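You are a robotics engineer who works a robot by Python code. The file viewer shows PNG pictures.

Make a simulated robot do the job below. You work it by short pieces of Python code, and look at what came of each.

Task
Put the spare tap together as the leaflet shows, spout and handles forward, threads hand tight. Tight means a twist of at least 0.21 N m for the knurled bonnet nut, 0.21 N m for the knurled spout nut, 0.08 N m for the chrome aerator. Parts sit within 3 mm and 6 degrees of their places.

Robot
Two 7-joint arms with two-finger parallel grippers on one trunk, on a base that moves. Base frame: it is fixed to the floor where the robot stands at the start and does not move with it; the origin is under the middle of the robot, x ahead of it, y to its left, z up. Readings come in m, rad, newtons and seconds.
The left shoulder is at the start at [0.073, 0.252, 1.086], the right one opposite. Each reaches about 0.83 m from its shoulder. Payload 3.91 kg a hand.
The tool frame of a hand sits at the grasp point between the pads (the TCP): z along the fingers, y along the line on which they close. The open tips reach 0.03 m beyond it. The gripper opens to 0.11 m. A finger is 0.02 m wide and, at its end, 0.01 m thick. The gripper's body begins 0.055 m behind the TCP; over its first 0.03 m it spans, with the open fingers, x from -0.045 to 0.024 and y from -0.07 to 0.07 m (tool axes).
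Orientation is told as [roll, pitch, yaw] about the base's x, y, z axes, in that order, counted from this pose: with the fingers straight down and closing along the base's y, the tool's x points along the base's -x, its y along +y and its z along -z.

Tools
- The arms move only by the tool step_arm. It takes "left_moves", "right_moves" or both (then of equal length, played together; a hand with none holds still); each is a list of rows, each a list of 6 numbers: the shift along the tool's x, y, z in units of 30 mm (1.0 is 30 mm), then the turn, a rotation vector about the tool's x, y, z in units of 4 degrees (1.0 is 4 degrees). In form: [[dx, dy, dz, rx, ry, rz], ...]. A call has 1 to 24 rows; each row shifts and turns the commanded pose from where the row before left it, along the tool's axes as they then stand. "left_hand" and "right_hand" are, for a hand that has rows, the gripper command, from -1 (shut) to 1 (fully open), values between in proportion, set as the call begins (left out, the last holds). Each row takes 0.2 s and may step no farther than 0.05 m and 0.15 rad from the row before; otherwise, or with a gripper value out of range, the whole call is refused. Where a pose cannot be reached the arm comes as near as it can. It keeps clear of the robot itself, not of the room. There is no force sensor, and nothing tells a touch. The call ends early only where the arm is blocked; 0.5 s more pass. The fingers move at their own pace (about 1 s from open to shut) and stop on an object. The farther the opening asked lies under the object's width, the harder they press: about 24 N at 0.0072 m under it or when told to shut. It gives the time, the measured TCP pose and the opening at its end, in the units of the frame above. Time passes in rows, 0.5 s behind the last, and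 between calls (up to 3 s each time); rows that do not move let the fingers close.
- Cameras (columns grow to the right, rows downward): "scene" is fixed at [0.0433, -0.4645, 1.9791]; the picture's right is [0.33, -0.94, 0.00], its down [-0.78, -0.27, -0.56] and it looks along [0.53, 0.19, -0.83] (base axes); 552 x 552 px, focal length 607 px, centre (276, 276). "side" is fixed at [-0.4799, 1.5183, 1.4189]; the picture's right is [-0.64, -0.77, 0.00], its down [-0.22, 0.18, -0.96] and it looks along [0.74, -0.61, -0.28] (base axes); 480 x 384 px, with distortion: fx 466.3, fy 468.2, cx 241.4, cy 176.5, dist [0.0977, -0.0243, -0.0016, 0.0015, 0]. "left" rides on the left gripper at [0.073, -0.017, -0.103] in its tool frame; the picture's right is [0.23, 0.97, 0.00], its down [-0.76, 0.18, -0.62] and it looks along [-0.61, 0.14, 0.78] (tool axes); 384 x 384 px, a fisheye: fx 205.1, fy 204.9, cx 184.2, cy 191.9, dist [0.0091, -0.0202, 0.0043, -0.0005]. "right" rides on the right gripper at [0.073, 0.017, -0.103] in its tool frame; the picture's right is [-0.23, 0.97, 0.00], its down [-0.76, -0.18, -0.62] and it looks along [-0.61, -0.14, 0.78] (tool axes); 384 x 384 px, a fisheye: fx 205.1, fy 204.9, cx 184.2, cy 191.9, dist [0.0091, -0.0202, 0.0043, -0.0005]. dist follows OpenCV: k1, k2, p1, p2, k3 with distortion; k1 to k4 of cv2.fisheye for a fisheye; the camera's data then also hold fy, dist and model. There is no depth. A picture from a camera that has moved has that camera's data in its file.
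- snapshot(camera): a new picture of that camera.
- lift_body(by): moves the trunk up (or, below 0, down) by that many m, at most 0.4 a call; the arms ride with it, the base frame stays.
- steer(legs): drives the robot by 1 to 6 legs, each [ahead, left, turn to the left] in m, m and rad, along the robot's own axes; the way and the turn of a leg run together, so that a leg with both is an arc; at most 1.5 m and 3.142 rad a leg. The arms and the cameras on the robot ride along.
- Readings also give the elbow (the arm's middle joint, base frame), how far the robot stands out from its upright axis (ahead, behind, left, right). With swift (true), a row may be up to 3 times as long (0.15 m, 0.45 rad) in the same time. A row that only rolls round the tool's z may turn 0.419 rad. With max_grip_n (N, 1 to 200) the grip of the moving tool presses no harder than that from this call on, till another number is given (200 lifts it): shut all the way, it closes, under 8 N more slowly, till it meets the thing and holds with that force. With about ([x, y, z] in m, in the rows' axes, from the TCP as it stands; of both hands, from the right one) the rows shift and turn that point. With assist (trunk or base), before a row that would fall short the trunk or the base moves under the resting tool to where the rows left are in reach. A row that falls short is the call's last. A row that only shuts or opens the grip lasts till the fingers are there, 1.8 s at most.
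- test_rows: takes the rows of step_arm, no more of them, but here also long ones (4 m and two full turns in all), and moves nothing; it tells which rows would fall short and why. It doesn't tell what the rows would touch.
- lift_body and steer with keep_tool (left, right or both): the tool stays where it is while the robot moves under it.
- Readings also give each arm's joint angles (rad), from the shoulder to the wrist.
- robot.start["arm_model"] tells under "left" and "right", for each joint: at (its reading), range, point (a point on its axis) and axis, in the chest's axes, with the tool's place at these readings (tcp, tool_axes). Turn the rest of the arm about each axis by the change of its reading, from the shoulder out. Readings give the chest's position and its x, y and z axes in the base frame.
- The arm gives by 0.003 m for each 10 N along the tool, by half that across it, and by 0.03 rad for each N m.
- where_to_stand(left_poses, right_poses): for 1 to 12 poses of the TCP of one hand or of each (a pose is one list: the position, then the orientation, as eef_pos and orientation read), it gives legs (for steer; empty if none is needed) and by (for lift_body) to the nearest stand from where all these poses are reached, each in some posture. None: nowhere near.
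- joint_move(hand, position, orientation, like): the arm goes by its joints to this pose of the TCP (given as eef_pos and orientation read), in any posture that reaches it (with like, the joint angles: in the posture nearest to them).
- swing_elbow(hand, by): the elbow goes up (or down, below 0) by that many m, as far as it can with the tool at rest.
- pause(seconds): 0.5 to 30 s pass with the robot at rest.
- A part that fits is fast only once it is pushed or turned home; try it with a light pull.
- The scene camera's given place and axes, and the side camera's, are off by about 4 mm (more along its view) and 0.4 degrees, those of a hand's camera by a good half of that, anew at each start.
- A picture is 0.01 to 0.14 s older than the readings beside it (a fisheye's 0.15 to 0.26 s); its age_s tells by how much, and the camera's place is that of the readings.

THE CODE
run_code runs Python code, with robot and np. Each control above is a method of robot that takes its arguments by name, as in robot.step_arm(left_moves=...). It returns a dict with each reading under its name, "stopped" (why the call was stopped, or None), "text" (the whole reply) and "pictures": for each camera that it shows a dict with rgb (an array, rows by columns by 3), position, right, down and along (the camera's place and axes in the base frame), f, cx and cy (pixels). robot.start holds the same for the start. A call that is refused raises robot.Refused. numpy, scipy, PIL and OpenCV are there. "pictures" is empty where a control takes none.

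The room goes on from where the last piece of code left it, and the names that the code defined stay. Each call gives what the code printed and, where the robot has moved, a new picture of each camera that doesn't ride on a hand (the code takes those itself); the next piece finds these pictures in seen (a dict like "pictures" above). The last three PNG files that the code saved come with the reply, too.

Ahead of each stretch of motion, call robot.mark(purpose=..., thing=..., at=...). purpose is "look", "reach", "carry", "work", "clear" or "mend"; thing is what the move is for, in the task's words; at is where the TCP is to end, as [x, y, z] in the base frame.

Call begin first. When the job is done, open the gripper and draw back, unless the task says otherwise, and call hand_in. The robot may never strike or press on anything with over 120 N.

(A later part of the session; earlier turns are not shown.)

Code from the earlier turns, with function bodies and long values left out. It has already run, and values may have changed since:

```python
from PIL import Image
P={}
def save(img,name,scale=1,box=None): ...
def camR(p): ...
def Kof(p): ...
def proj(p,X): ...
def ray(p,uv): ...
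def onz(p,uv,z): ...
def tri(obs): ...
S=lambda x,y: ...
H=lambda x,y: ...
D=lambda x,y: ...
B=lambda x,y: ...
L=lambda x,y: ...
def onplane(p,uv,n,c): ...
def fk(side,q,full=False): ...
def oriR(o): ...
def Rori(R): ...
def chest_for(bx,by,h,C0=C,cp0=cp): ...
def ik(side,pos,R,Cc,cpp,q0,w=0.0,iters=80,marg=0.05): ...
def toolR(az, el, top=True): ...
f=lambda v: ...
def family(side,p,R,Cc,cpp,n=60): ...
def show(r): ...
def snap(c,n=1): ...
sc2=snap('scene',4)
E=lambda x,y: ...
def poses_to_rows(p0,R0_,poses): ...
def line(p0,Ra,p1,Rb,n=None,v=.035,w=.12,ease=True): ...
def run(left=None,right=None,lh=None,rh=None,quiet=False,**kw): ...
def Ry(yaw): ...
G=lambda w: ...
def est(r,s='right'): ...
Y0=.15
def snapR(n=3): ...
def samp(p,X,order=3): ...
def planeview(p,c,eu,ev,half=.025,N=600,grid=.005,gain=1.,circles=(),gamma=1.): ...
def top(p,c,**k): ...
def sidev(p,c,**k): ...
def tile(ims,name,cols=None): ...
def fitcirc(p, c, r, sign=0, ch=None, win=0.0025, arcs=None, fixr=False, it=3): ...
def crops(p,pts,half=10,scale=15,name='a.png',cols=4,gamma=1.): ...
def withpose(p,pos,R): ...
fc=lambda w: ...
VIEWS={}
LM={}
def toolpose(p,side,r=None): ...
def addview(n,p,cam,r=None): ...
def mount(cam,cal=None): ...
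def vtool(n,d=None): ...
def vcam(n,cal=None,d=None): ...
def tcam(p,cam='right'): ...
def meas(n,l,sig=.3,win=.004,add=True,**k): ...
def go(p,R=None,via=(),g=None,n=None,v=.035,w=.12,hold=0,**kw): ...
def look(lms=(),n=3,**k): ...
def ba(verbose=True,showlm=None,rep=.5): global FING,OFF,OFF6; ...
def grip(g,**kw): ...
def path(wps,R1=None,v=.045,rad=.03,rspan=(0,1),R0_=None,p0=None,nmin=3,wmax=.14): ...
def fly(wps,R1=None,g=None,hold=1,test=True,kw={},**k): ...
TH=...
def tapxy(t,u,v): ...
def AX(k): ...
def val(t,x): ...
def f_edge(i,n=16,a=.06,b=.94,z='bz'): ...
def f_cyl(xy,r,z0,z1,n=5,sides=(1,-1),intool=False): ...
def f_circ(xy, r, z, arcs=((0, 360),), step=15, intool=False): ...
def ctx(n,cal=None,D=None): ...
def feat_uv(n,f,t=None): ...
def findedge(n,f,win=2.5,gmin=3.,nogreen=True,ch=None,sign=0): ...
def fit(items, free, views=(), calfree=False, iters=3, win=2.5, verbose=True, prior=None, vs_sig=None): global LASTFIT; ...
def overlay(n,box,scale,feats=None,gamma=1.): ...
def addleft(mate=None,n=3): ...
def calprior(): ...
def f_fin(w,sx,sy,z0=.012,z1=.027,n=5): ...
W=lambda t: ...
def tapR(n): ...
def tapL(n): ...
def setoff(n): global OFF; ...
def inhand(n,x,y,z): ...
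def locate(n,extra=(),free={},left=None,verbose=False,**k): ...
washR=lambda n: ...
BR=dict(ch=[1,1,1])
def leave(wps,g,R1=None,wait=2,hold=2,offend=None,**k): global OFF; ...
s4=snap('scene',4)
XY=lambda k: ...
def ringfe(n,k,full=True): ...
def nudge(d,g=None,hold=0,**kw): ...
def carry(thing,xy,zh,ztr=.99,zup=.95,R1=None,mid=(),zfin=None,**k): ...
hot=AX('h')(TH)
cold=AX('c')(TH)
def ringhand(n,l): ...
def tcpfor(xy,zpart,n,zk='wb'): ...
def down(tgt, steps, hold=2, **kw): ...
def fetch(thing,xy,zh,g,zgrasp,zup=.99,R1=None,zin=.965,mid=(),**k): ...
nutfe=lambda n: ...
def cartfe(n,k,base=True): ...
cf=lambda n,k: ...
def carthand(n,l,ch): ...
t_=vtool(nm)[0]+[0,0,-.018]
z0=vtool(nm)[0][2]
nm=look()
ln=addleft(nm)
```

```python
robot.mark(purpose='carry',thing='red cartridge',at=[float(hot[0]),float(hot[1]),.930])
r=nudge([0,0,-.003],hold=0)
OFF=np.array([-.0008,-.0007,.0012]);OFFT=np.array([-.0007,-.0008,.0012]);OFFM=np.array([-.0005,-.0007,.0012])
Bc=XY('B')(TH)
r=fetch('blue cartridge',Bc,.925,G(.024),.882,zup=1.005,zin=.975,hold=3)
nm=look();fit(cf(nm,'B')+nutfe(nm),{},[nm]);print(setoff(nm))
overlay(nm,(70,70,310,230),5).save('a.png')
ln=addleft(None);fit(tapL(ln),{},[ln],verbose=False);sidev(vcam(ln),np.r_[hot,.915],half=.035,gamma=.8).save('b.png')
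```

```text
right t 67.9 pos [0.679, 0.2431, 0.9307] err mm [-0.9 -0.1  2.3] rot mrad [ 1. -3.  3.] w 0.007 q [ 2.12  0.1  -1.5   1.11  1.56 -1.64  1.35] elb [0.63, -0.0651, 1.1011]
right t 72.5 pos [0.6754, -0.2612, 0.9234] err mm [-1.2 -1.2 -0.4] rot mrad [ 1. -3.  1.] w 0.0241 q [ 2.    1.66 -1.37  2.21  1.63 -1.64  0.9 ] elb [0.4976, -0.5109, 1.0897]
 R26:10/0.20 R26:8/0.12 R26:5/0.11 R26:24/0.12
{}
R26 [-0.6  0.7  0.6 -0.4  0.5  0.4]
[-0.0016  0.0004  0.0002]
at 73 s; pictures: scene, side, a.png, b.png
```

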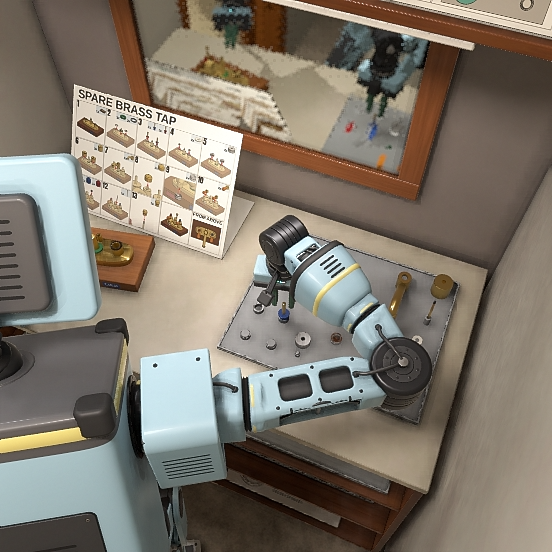

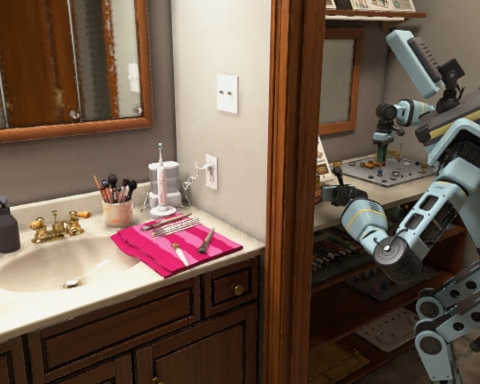

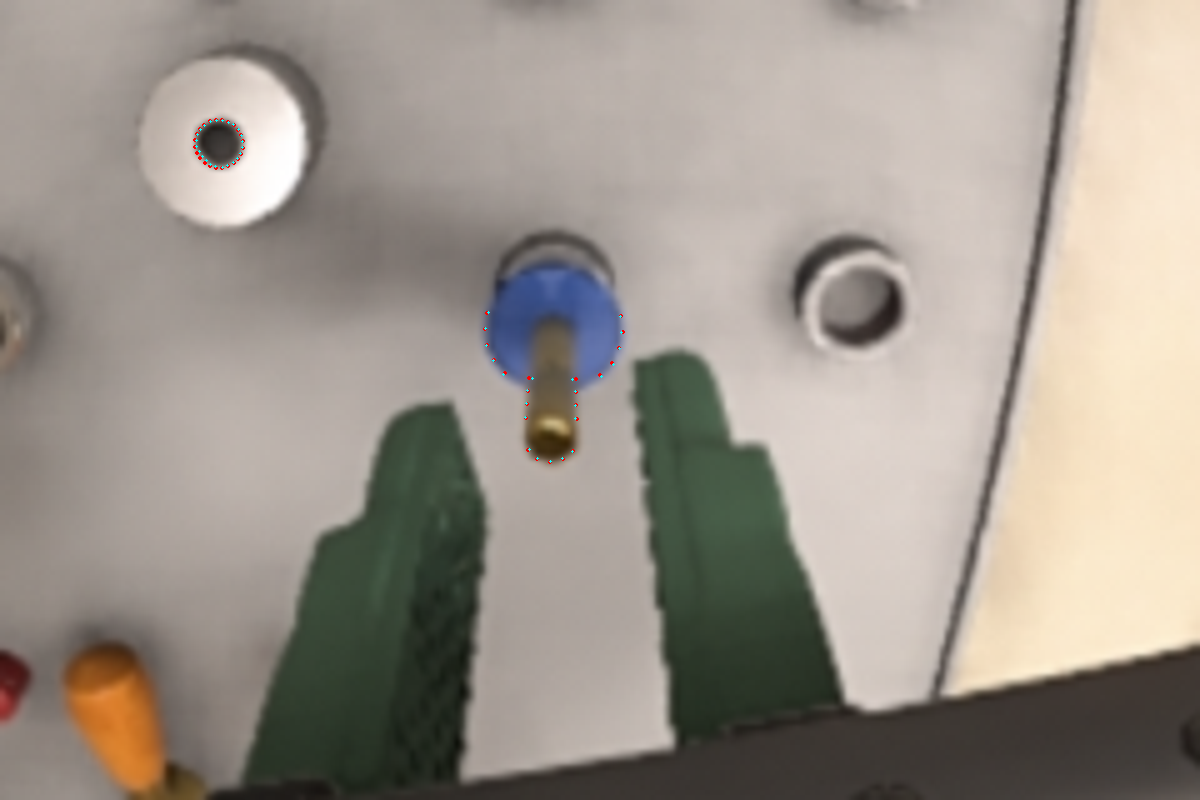

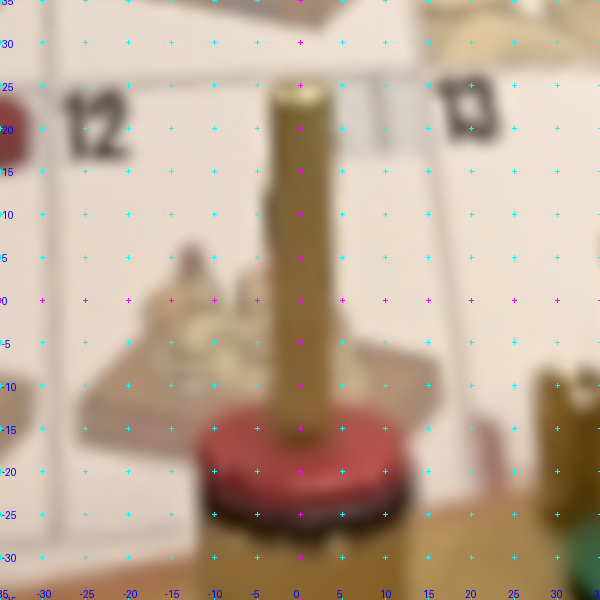

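```python
OFF=np.array([-.001,0,.0008])
r=go([Bc[0],Bc[1],.8822],n=3,hold=2)
nm=look();fit(cf(nm,'B')[1:]+nutfe(nm),{},[nm],verbose=False);e=vtool(nm)[0]-np.r_[Bc,.8822];print(e)
assert np.abs(e[:2]).max()<.002
r=nudge(-e*[.7,.7,0],g=-1,hold=3)
assert .005<r['right_width']<.009
r=carry('blue cartridge',cold,.959,zup=.98,ztr=1.005,zfin=.93,hold=3)
nm=look();ln=addleft(nm);postL=lambda l,s=-1:[(l,f_cyl(AX('p'),'pr',.897,.913,sides=(s,)),.25,{})]
locate(nm,postL(ln),left=ln)
TH.update(wx=0,wy=0,wr=.0075,wb=.0572)
fit(carthand(nm,ln,[-1,0,1]),dict(wx=.001,wy=.0004,wr=.0003,wb=.0005))
print('cart-cold mm',np.round((inhand(nm,TH['wx'],TH['wy'],TH['wb'])-np.r_[cold,TH['iz']])*1000,1))
tile([overlay(nm,(160,105,210,155),12),sidev(vcam(ln),np.r_[cold,.905],half=.025,grid=.005,gamma=.8)],'a.png')
```

```text
right t 73.6 pos [0.6766, -0.261, 0.8826] err mm [-0.5 -0.3  1.2] rot mrad [-1. -3.  1.] w 0.0245 q [ 1.92  1.66 -1.43  2.21  1.55 -1.52  0.89] elb [0.4949, -0.5124, 1.0874]
[-0.0003 -0.0008 -0.0003]
right t 75.0 pos [0.6769, -0.2606, 0.8821] err mm [-0.4 -0.4  0.7] rot mrad [-3. -6.  2.] w 0.007 q [ 1.92  1.66 -1.43  2.21  1.55 -1.52  0.9 ] elb [0.4959, -0.5124, 1.0873]
right t 78.7 pos [0.6945, 0.1427, 0.9585] err mm [-1.1  0.8  0.7] rot mrad [-1. -5.  4.] w 0.007 q [ 2.17  0.42 -1.48  1.48  1.61 -1.7   1.42] elb [0.6617, -0.1623, 1.1091]
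R28 tool [0.6946 0.1419 0.9582] ori [ -1.   -3.8 152.5] d [ 0.1 -0.6  0.5  0.  -0.4  0.7] off [-1.1  0.1  0.4]
 L28:9/0.08 L28:5/0.29 R28:9/0.07
{'wx': '0.1±0.1', 'wy': '-0.2±0.1', 'wr': '7.2±0.1', 'wb': '57.1±0.3'}
cart-cold mm [-0.2  0.6  5.5]
at 79 s; pictures: scene, side, a.png
```

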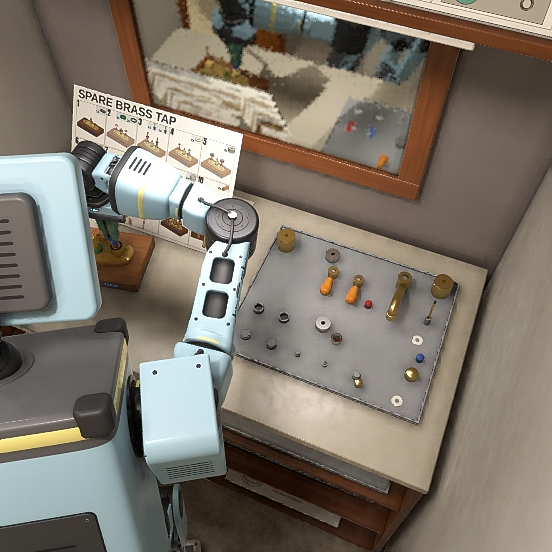

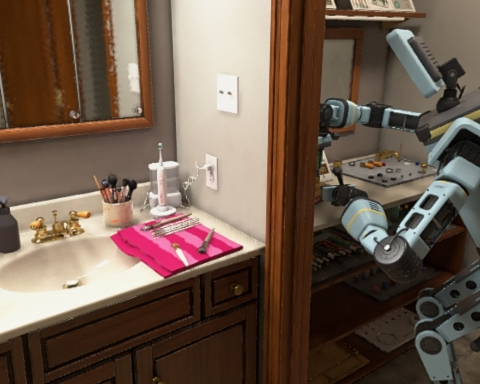

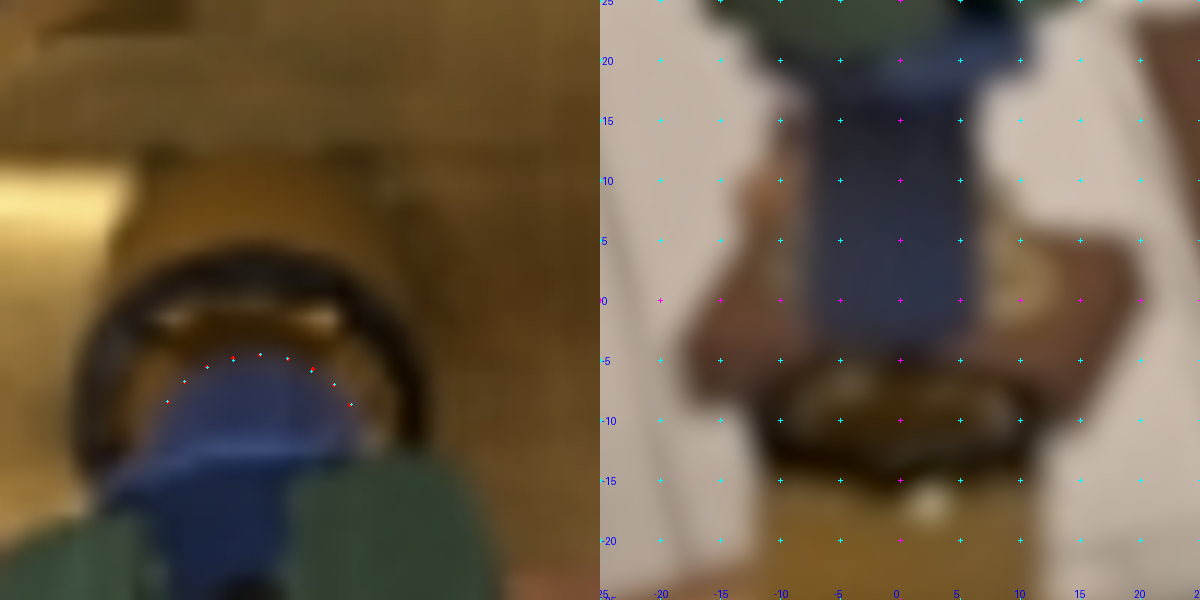

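```python
s5=snap('scene',4)
a=Image.fromarray(s4['rgb']).crop((215,210,470,430)).resize((765,660),Image.LANCZOS);b=Image.fromarray(s5['rgb']).crop((215,210,470,430)).resize((765,660),Image.LANCZOS)
tile([Image.fromarray(sc2['rgb']).crop((215,210,470,430)).resize((765,660),Image.LANCZOS),b],'a.png')
save(VIEWS['R27']['p']['rgb'],'b.png',2.5)
addview('s5',s5,'scene');print(onz(vcam('s5'),(323,325),.844))
```

```text
[ 0.6807 -0.348   0.844 ]
at 79 s; pictures: a.png, b.png
```

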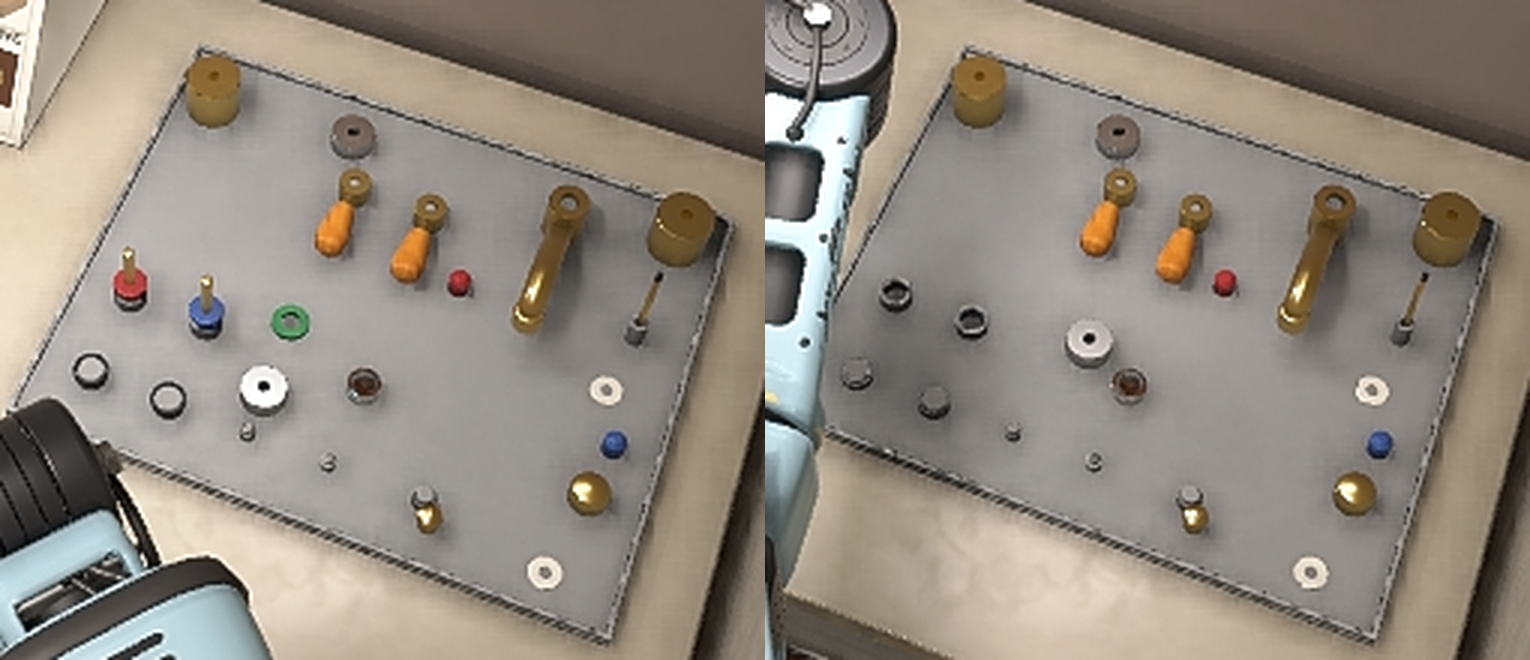

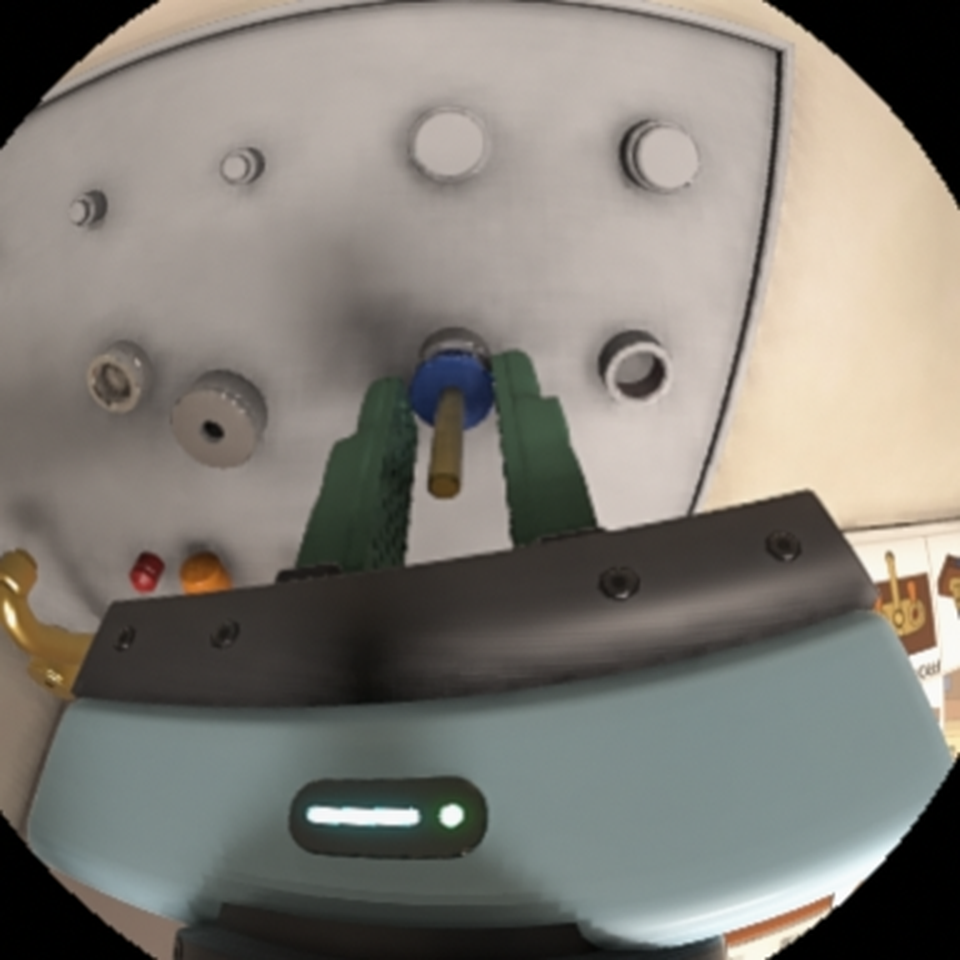

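```python
OFF=OFF+[.0002,-.0001,0]
t_=tcpfor(cold,.8955,nm)
r=down(t_,[.003,.0005,-.002,-.005])
nm=look();ln=addleft(nm);locate(nm,postL(ln),left=ln)
e=inhand(nm,TH['wx'],TH['wy'],TH['wb'])-np.r_[cold,TH['iz']];print('cart-cold mm',np.round(e*1000,1))
assert e[2]<-.0035
t_=vtool(nm)[0]*[1,1,0]+[0,0,.9295]
r=down(t_,[.013,.008,.004,.001,-.002,-.004],hold=3)
nm=look();ln=addleft(nm);locate(nm,postL(ln),left=ln)
tile([overlay(nm,(160,115,210,165),12,[]),sidev(vcam(ln),np.r_[cold,.90],half=.025,grid=.005,gamma=.8)],'a.png')
```

```text
right t 80.0 pos [0.6954, 0.1416, 0.948] err mm [-0.2  0.3  0.7] rot mrad [-1. -5.  4.] w 0.007 q [ 2.15  0.42 -1.48  1.49  1.6  -1.68  1.42] elb [0.6651, -0.1621, 1.1036]
R29 tool [0.6947 0.1413 0.9476] ori [ -1.5  -4.2 153. ] d [-0.6 -0.3 -0.2  0.  -0.2  1.2] off [-0.9 -0.   0.3]
cart-cold mm [-0. -0. -5.]
right t 81.9 pos [0.6932, 0.1405, 0.9287] err mm [-2.4 -0.8  3.5] rot mrad [ 4. -5.  2.] w 0.007 q [ 2.12  0.43 -1.49  1.5   1.57 -1.66  1.42] elb [0.6654, -0.1656, 1.0931]
R30 tool [0.6945 0.1409 0.9297] ori [  3.1  -6.4 152.7] d [ 0.3  0.1  0.8  0.2 -0.2  1. ] off [-1.1 -0.4  4.5]
at 82 s; pictures: scene, side, a.png
```

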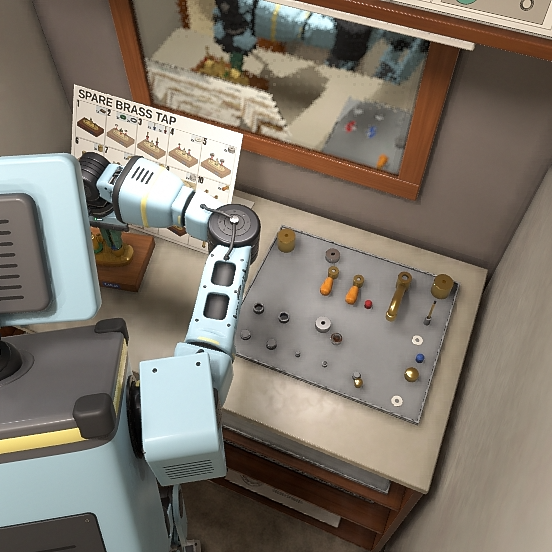

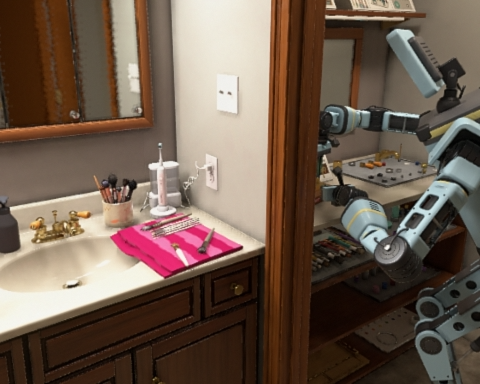

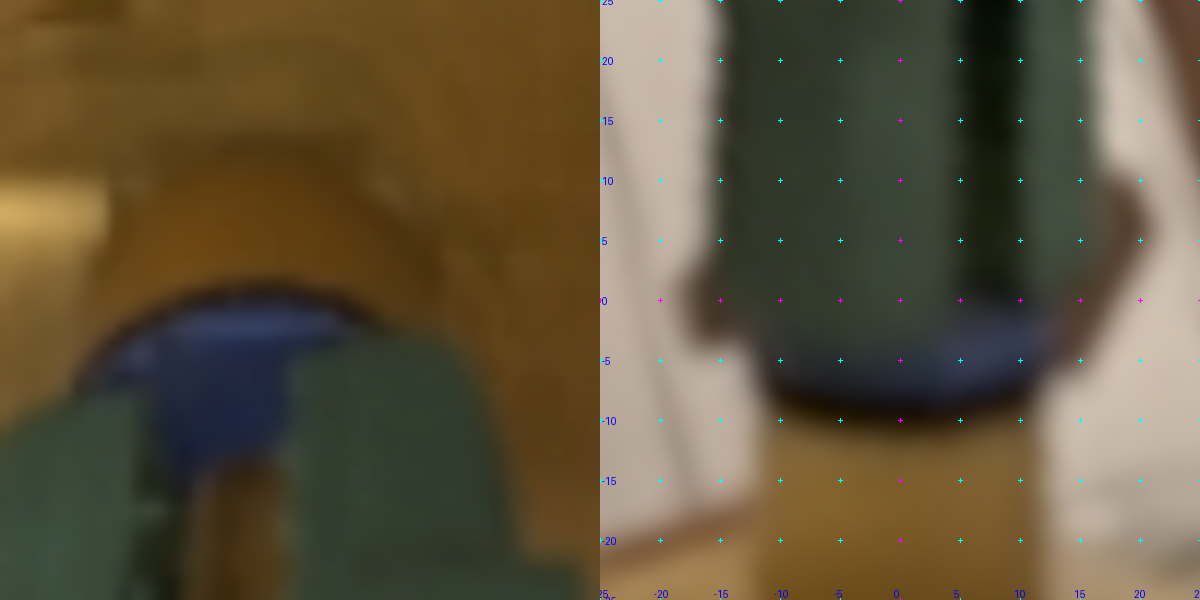

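```python
print('rod top',tri([(vcam('R2'),(15/3,690/3)),(vcam('sc'),S(989,413))]))
print('rod holder top',tri([(vcam('R2'),(80/3,595/3)),(vcam('sc'),S(957,487))]),onz(vcam('sc'),S(951,508),.8275))
c0=vcam('R0')
print('baseboard',[onz(c0,H(*q),0) for q in[(272,0),(300,130),(330,255)]])
print('table right edge',[onz(vcam('sc'),q,.825) for q in[(428,492),(459,380),(487,269)]])
save(P['right']['rgb'],'a.png',6,(40,0,160,200))
tile([overlay('R2',(0,160,100,260),8,[]),overlay('R5',(0,160,100,260),8,[])],'b.png')
overlay('sc',(375,255,475,420),8,[]).save('c.png')
```

```text
rod top (array([ 0.7686, -0.5567,  0.9157]), array([ 0.1,  0.2, -0. ,  0.3]))
rod holder top (array([ 0.7678, -0.5558,  0.8508]), array([-0. , -0.1,  0. , -0.1])) [ 0.7697 -0.5573  0.8275]
baseboard [array([-0.2266, -0.5881,  0.    ]), array([ 0.1238, -0.6138,  0.    ]), array([ 0.4404, -0.6392,  0.    ])]
table right edge [array([ 0.4168, -0.6325,  0.825 ]), array([ 0.6602, -0.648 ,  0.825 ]), array([ 0.9595, -0.6613,  0.825 ])]
at 82 s; pictures: a.png, b.png, c.png
```

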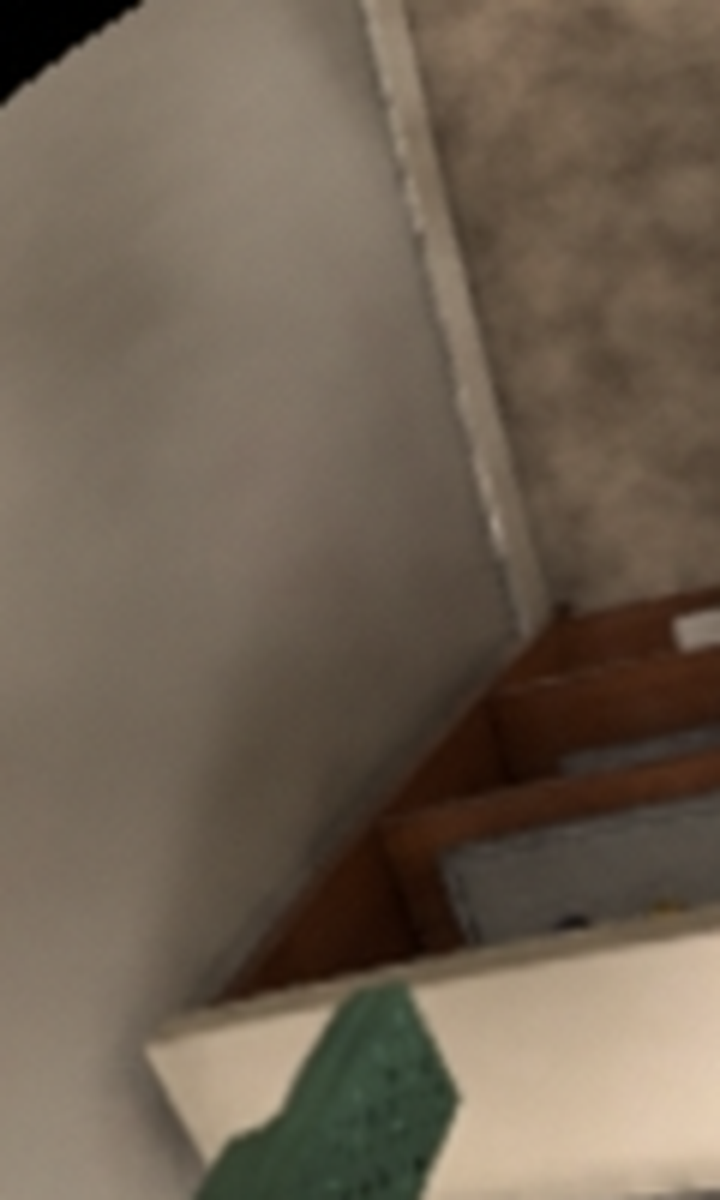

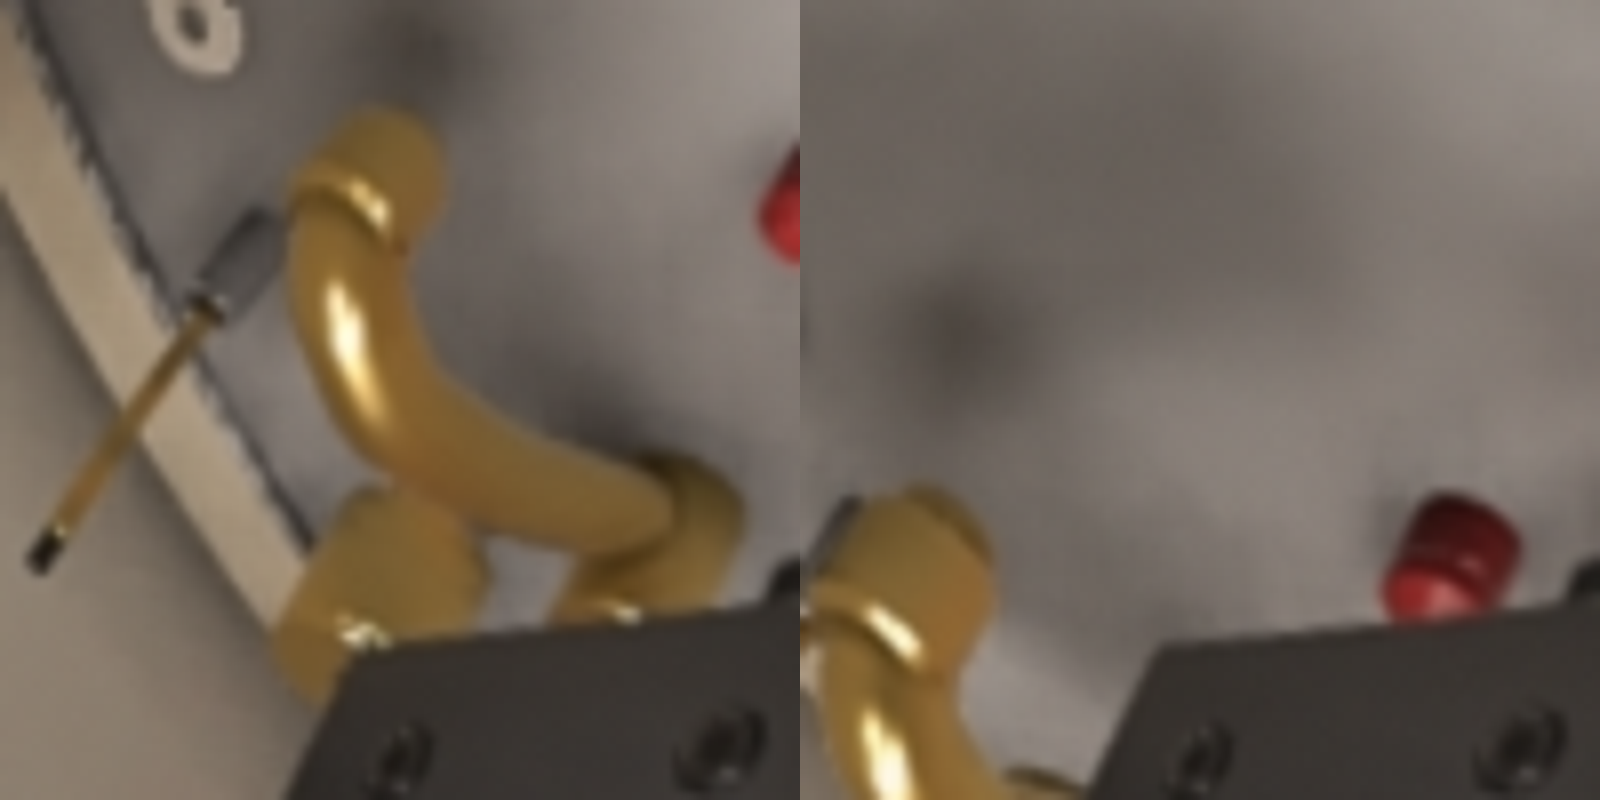

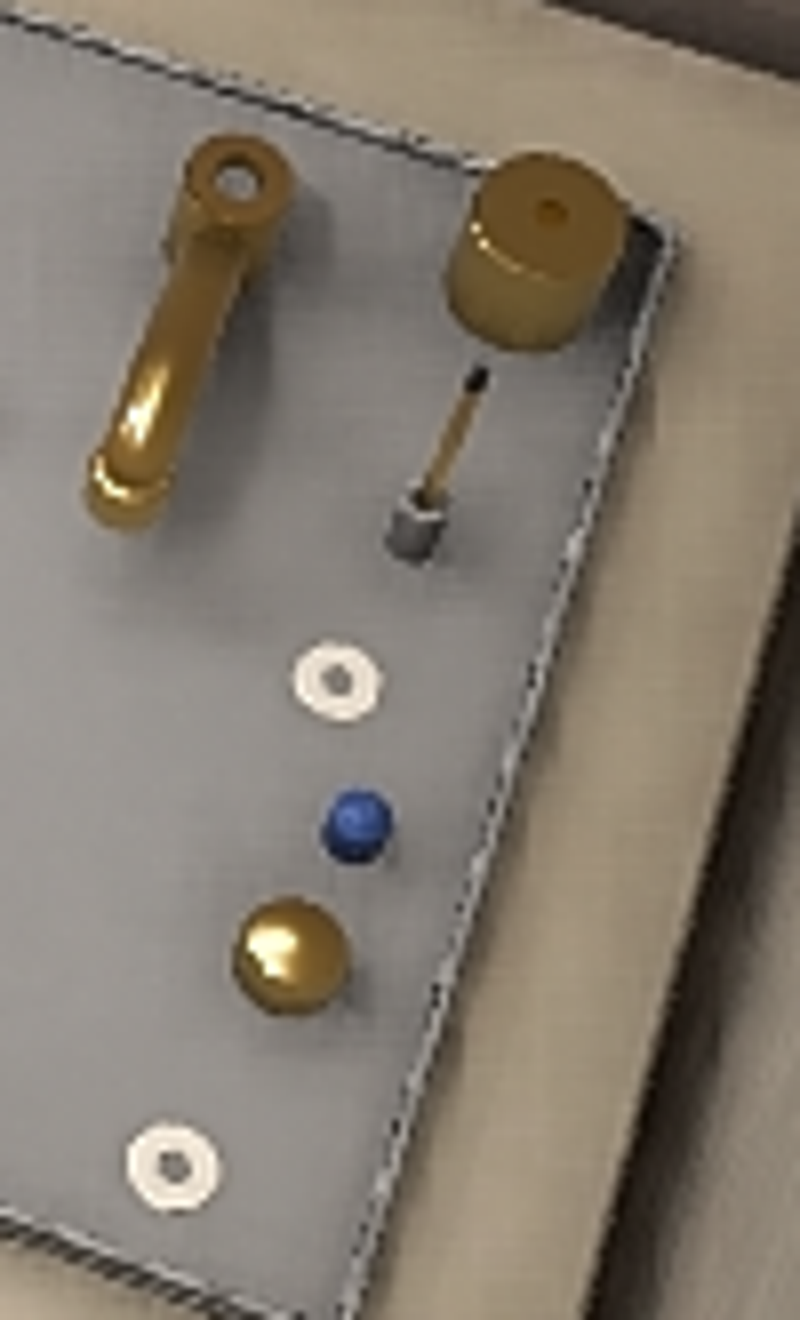

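```python
OFF=np.array([-.001,-.0001,.0006]);OFFT=np.array([-.0008,-.0004,.0008]);OFFM=np.array([-.0005,-.0005,.0005])
w1=LM['w1'][:2]
r=fetch('white washer',w1,.878,G(.034),.857,zup=1.0,zin=.955,R1=Ry(0.),mid=[[.64,-.2,.99]],hold=3)
nm=look(['w1']);save(VIEWS[nm]['p']['rgb'],'a.png',3)
ln=addleft(None);fit(tapL(ln),{},[ln],verbose=False);tile([sidev(vcam(ln),np.r_[q,.915],half=.035,gamma=.8) for q in(hot,cold)],'b.png')
```

```text
right t 87.2 pos [0.5707, -0.5375, 0.8772] err mm [-1.1 -1.1 -0.3] rot mrad [1. 0. 6.] w 0.0342 q [ 2.06  2.37 -1.61  2.    1.58 -1.49  0.12] elb [0.2635, -0.5441, 1.0931]
right t 87.6 pos [0.5707, -0.5373, 0.8774] err mm [-1.1 -0.9 -0.1] rot mrad [1. 0. 4.] w 0.0342 q [ 2.06  2.37 -1.61  2.    1.58 -1.49  0.12] elb [0.2635, -0.5441, 1.0931]
R31 w1 [ 0.57   -0.5382  0.8292] 0.0112 0.12 d [-1.3 -1.3]
at 88 s; pictures: scene, side, a.png, b.png
```

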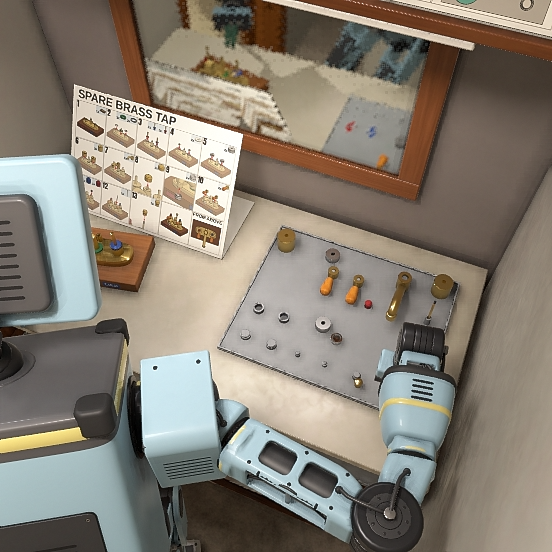

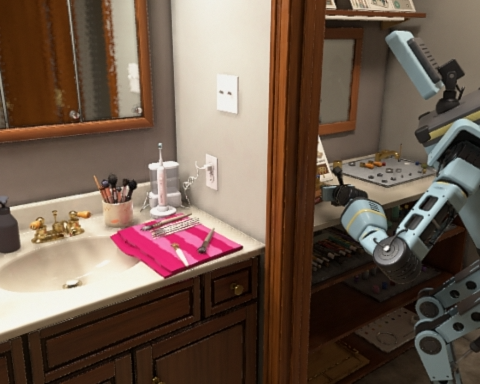

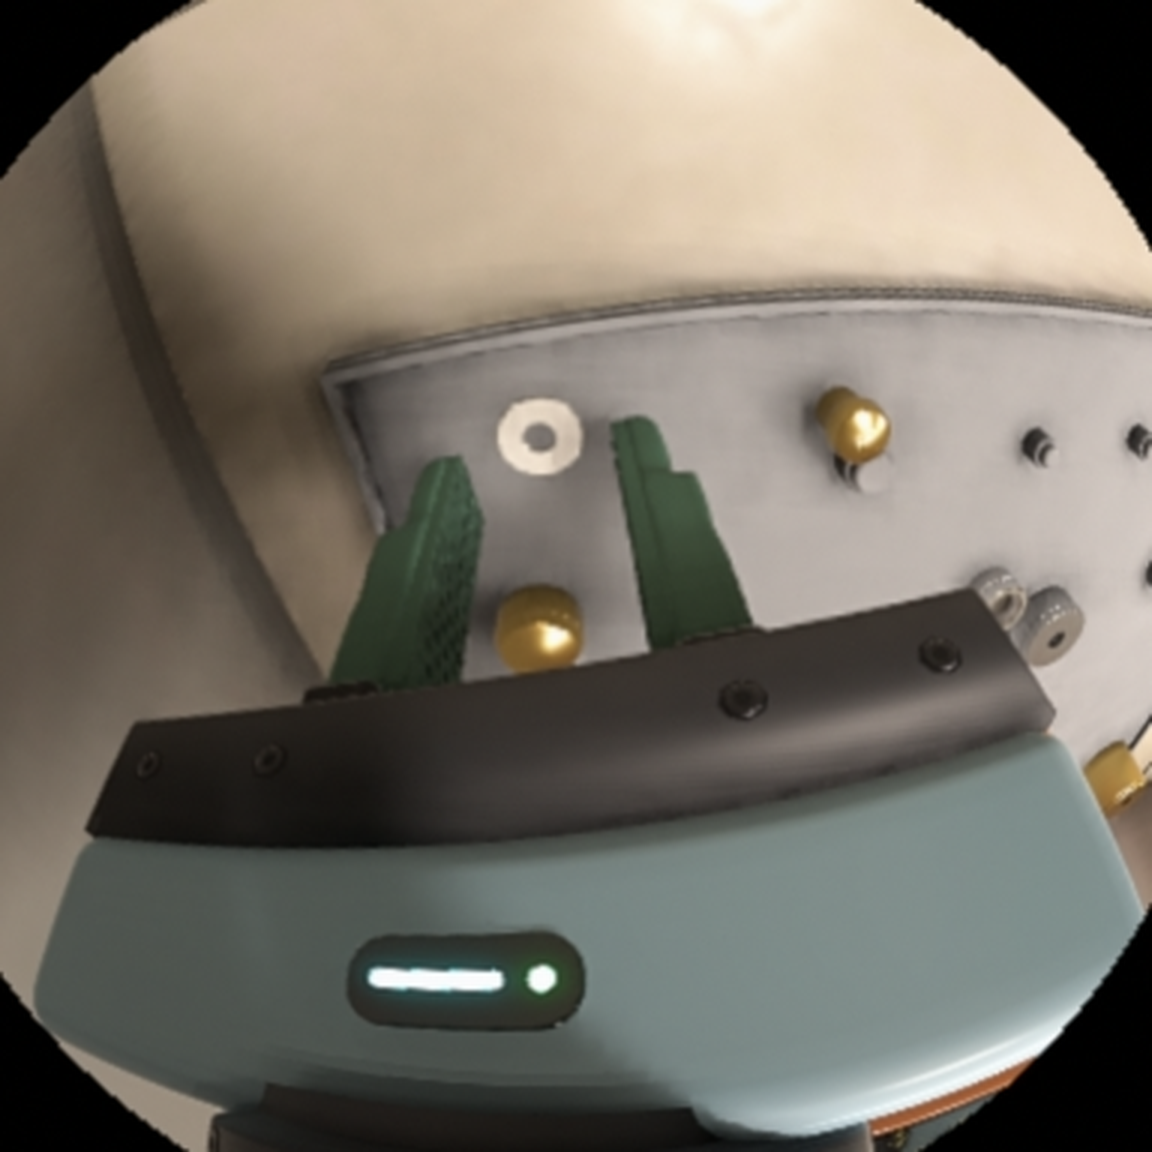

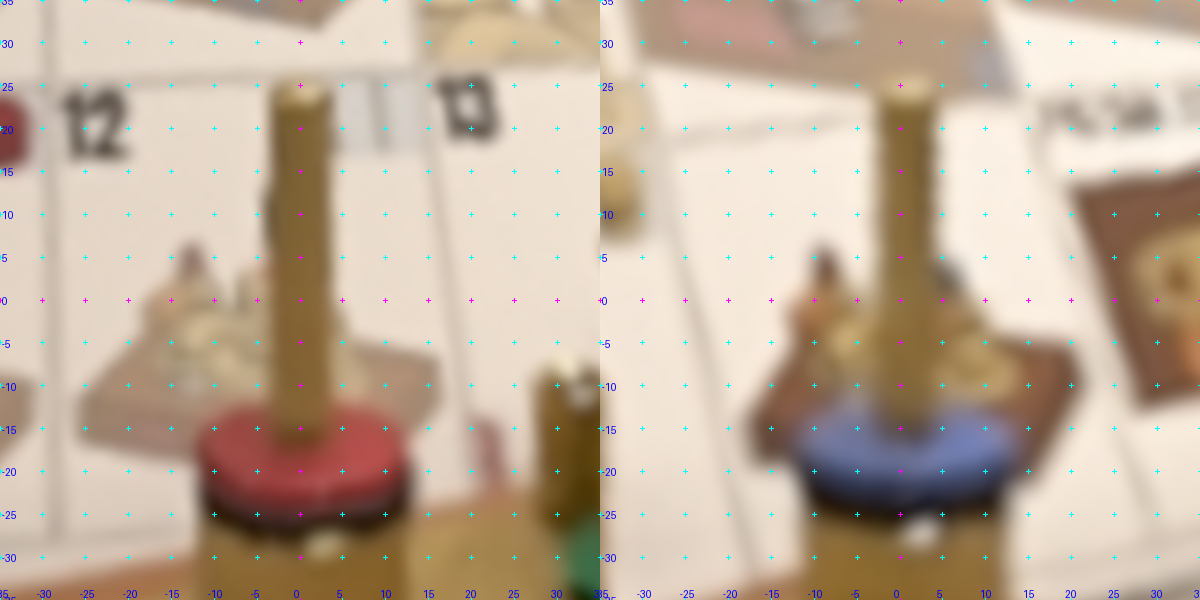

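```python
setoff(nm);print(OFF);OFF[2]=.0002
cc=meas(nm,'w1',add=False)[0]
r=go([cc[0],cc[1],.8562],n=3,hold=2)
nm=look();TH.update(wx=0,wy=0,wr=.0112,wi=.0045,wt=.028,wb=.030)
wR=lambda n:[(n,f_circ(W,'wr','wt',[(100,260)],intool=True),.2,BR),(n,f_circ(W,'wr',lambda t:t['wt']+.0005,[(-80,80)],intool=True),.2,BR)]
fit(wR(nm),dict(wx=.002,wy=.002,wr=.0005))
overlay(nm,(140,120,230,195),10).save('a.png')
```

```text
[-0.0003 -0.0009 -0.0011]
right t 88.7 pos [0.569, -0.5374, 0.8588] err mm [-1.3 -0.   2.8] rot mrad [-1. -0.  4.] w 0.0338 q [ 2.06  2.37 -1.67  2.    1.55 -1.43  0.12] elb [0.2651, -0.5446, 1.0925]
 R32:11/0.09 R32:11/0.17
{'wx': '0.3±0.1', 'wy': '-0.5±0.1', 'wr': '11.3±0.0'}
at 89 s; pictures: scene, side, a.png
```

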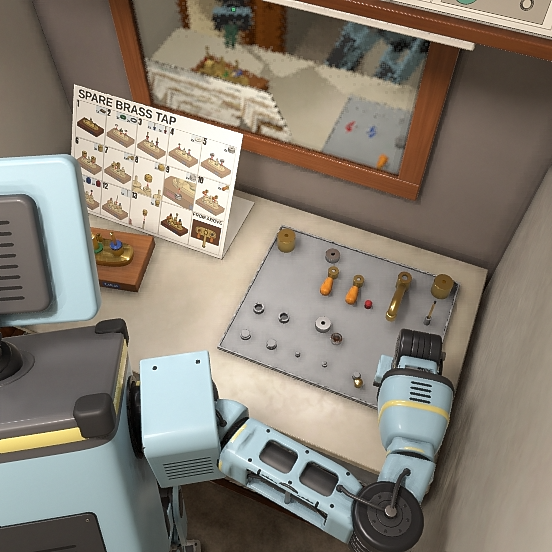

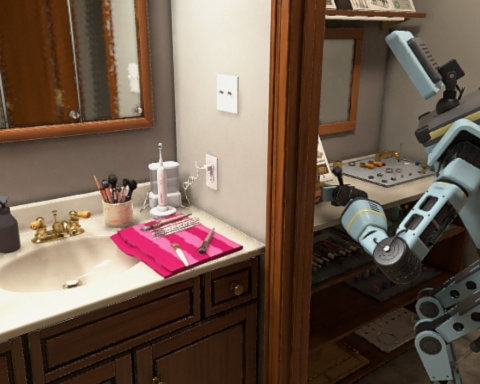

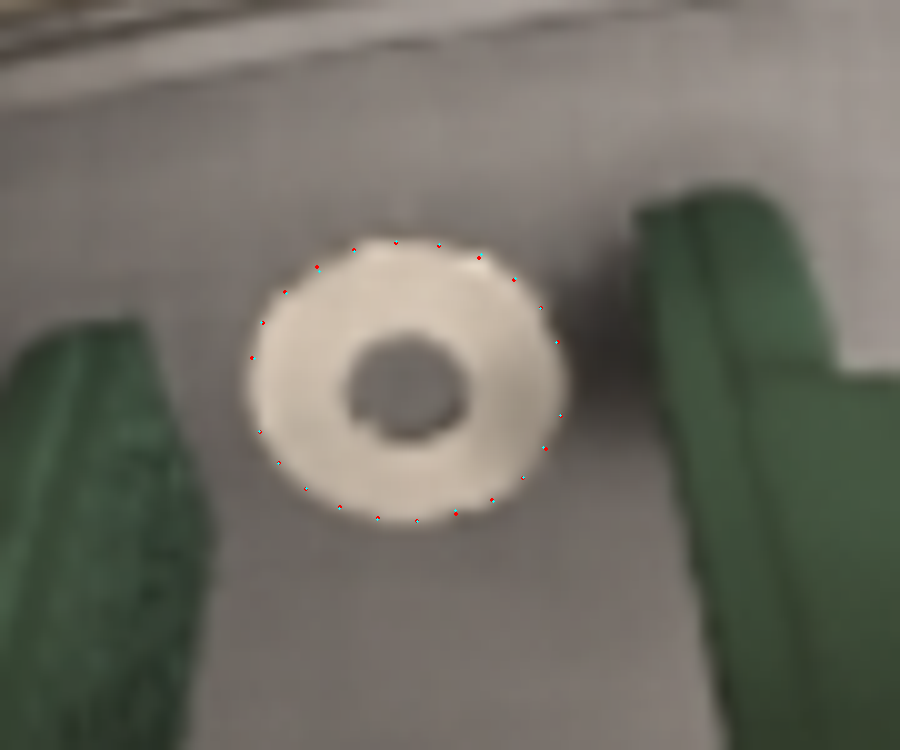

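```python
r=nudge([0,0,.0005],g=-1,hold=4,max_grip_n=12)
assert .019<r['right_width']<.025
OFF=np.array([-.0005,-.0005,.001])
r=carry('white washer',hot,.977,zup=.96,ztr=1.015,zfin=.929,R1=Ry(Y0),mid=[[.63,-.2,1.0]],hold=3)
nm=look();ln=addleft(nm);locate(nm,postL(ln,1),left=ln)
tile([overlay(nm,(160,120,210,170),12,[i[1] for i in wR(nm)]+[f_circ(AX('h'),.0039,.94)]),sidev(vcam(ln),np.r_[hot,.94],half=.02,grid=.002,gamma=.8)],'a.png')
```

```text
right t 90.5 pos [0.5687, -0.5371, 0.8588] err mm [-1.6  0.3  2.3] rot mrad [-1. -2.  4.] w 0.0206 q [ 2.06  2.37 -1.67  2.    1.55 -1.43  0.12] elb [0.2643, -0.5442, 1.0952]
right t 95.7 pos [0.6785, 0.2423, 0.9758] err mm [-1.7 -0.4 -0.4] rot mrad [ 3. -3. -2.] w 0.0205 q [ 2.2   0.09 -1.48  1.09  1.61 -1.7   1.35] elb [0.6304, -0.0618, 1.1228]
right t 96.2 pos [0.6785, 0.2424, 0.9761] err mm [-1.7 -0.3 -0.1] rot mrad [ 3. -2. -2.] w 0.0205 q [ 2.2   0.09 -1.48  1.09  1.61 -1.7   1.35] elb [0.6304, -0.0618, 1.1228]
R33 tool [0.678  0.242  0.9765] ori [  3.3  -1.7 148.4] d [-0.4  0.3  1.1 -0.5  0.   0.4] off [-2.2 -0.7  0.3]
at 96 s; pictures: scene, side, a.png
```

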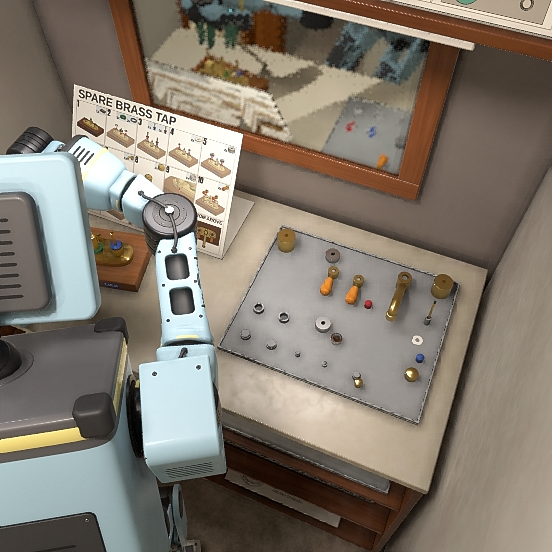

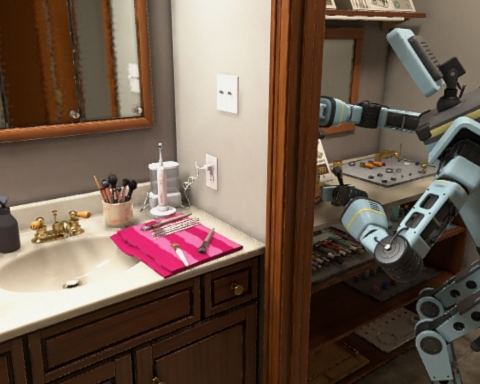

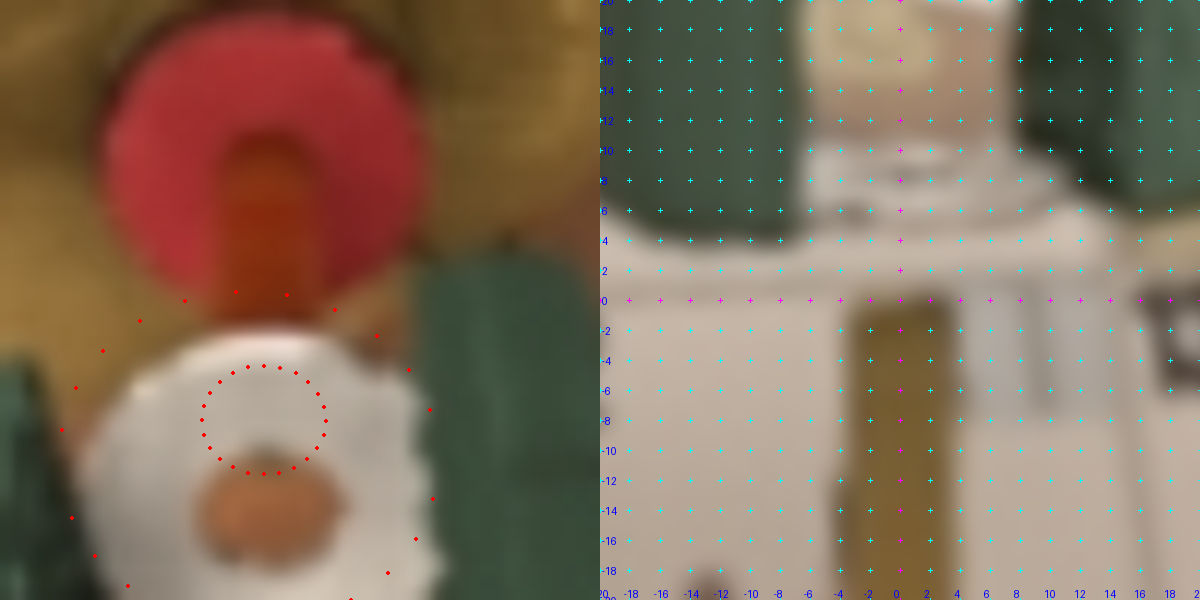

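```python
TH.update(wx=-.0025,wy=0,wt=.0282,wb=.0297,wr=.011,wi=.0045,Sx=hot[0],Sy=hot[1],Sz=.9402)
def washhand(n,l): return [(n,f_circ(W,'wr','wt',[(130,230)],intool=True),.2,BR),(n,f_circ(W,'wr','wb',[(-50,50)],intool=True),.25,BR),(n,f_circ(W,'wi','wt',[(-75,75)],intool=True),.25,BR),(n,f_circ(W,'wi','wb',[(110,250)],intool=True),.25,BR)]
def stemfe(n,l,z0=.915,z1=.936): return [(l,f_cyl(XY('S'),'st',z0,z1,n=6),.2,{}),(n,f_cyl(XY('S'),'st',.904,.914,n=4),.5,{})]
fit(washhand(nm,ln),dict(wx=.002,wy=.0005,wr=.0005,wi=.0005));o1=overlay(nm,(160,125,210,175),12)
fit(stemfe(nm,ln),dict(Sx=.0004,Sy=.0004,st=.0003));print(XY('S')(TH)-hot)
print('washer-stem mm',np.round((inhand(nm,TH['wx'],TH['wy'],TH['wb'])-np.r_[XY('S')(TH),TH['Sz']])*1000,1))
tile([o1,overlay(ln,(115,45,165,95),12,[f_circ(W,'wr','wb',[(-60,60)],intool=True),f_circ(W,'wi','wt',intool=True),f_cyl(XY('S'),'st',.915,.94)])],'a.png')
```

```text
R33:7/0.60 R33:7/0.33 R33:11/0.12 R33:10/0.26
{'wx': '-3.6±0.1', 'wy': '-0.2±0.1', 'wr': '11.4±0.1', 'wi': '4.8±0.1'}
 L33:12/0.23 R33:8/0.37
{'Sx': '679.3±0.4', 'Sy': '242.3±0.1', 'st': '3.8±0.1'}
[-0.0001 -0.    ]
washer-stem mm [2.4 0.1 6.6]
at 96 s; pictures: a.png
```

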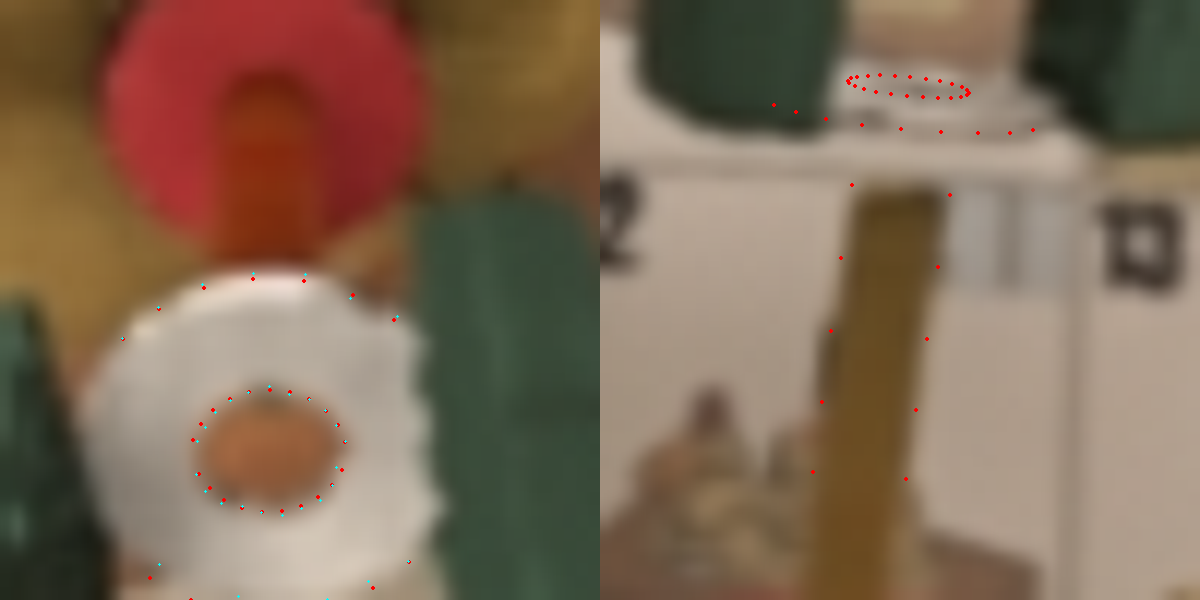

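```python
Sx=XY('S')(TH)
t_=tcpfor(Sx,.9402,nm)
r=down(t_,[.004,.0012],hold=3)
nm=look();ln=addleft(nm);locate(nm,postL(ln,1),left=ln)
print('washer-stem mm',np.round((inhand(nm,TH['wx'],TH['wy'],TH['wb'])-np.r_[Sx,TH['Sz']])*1000,1))
tile([overlay(nm,(165,140,205,180),15,[f_circ(XY('S'),.0039,'Sz')]),sidev(vcam(ln),np.r_[hot,.94],half=.02,grid=.002,gamma=.8)],'a.png')
```

```text
right t 97.3 pos [0.6769, 0.2419, 0.9713] err mm [-0.9 -0.6  0.5] rot mrad [ 3. -2. -2.] w 0.0205 q [ 2.19  0.09 -1.48  1.1   1.6  -1.7   1.36] elb [0.6264, -0.0573, 1.1203]
R34 tool [0.6761 0.2424 0.9714] ori [  3.5  -1.8 148.5] d [-1.   0.5  0.3  0.1  0.4 -0.5] off [-1.7 -0.1  0.6]
washer-stem mm [0.4 0.6 1.5]
at 97 s; pictures: scene, side, a.png
```

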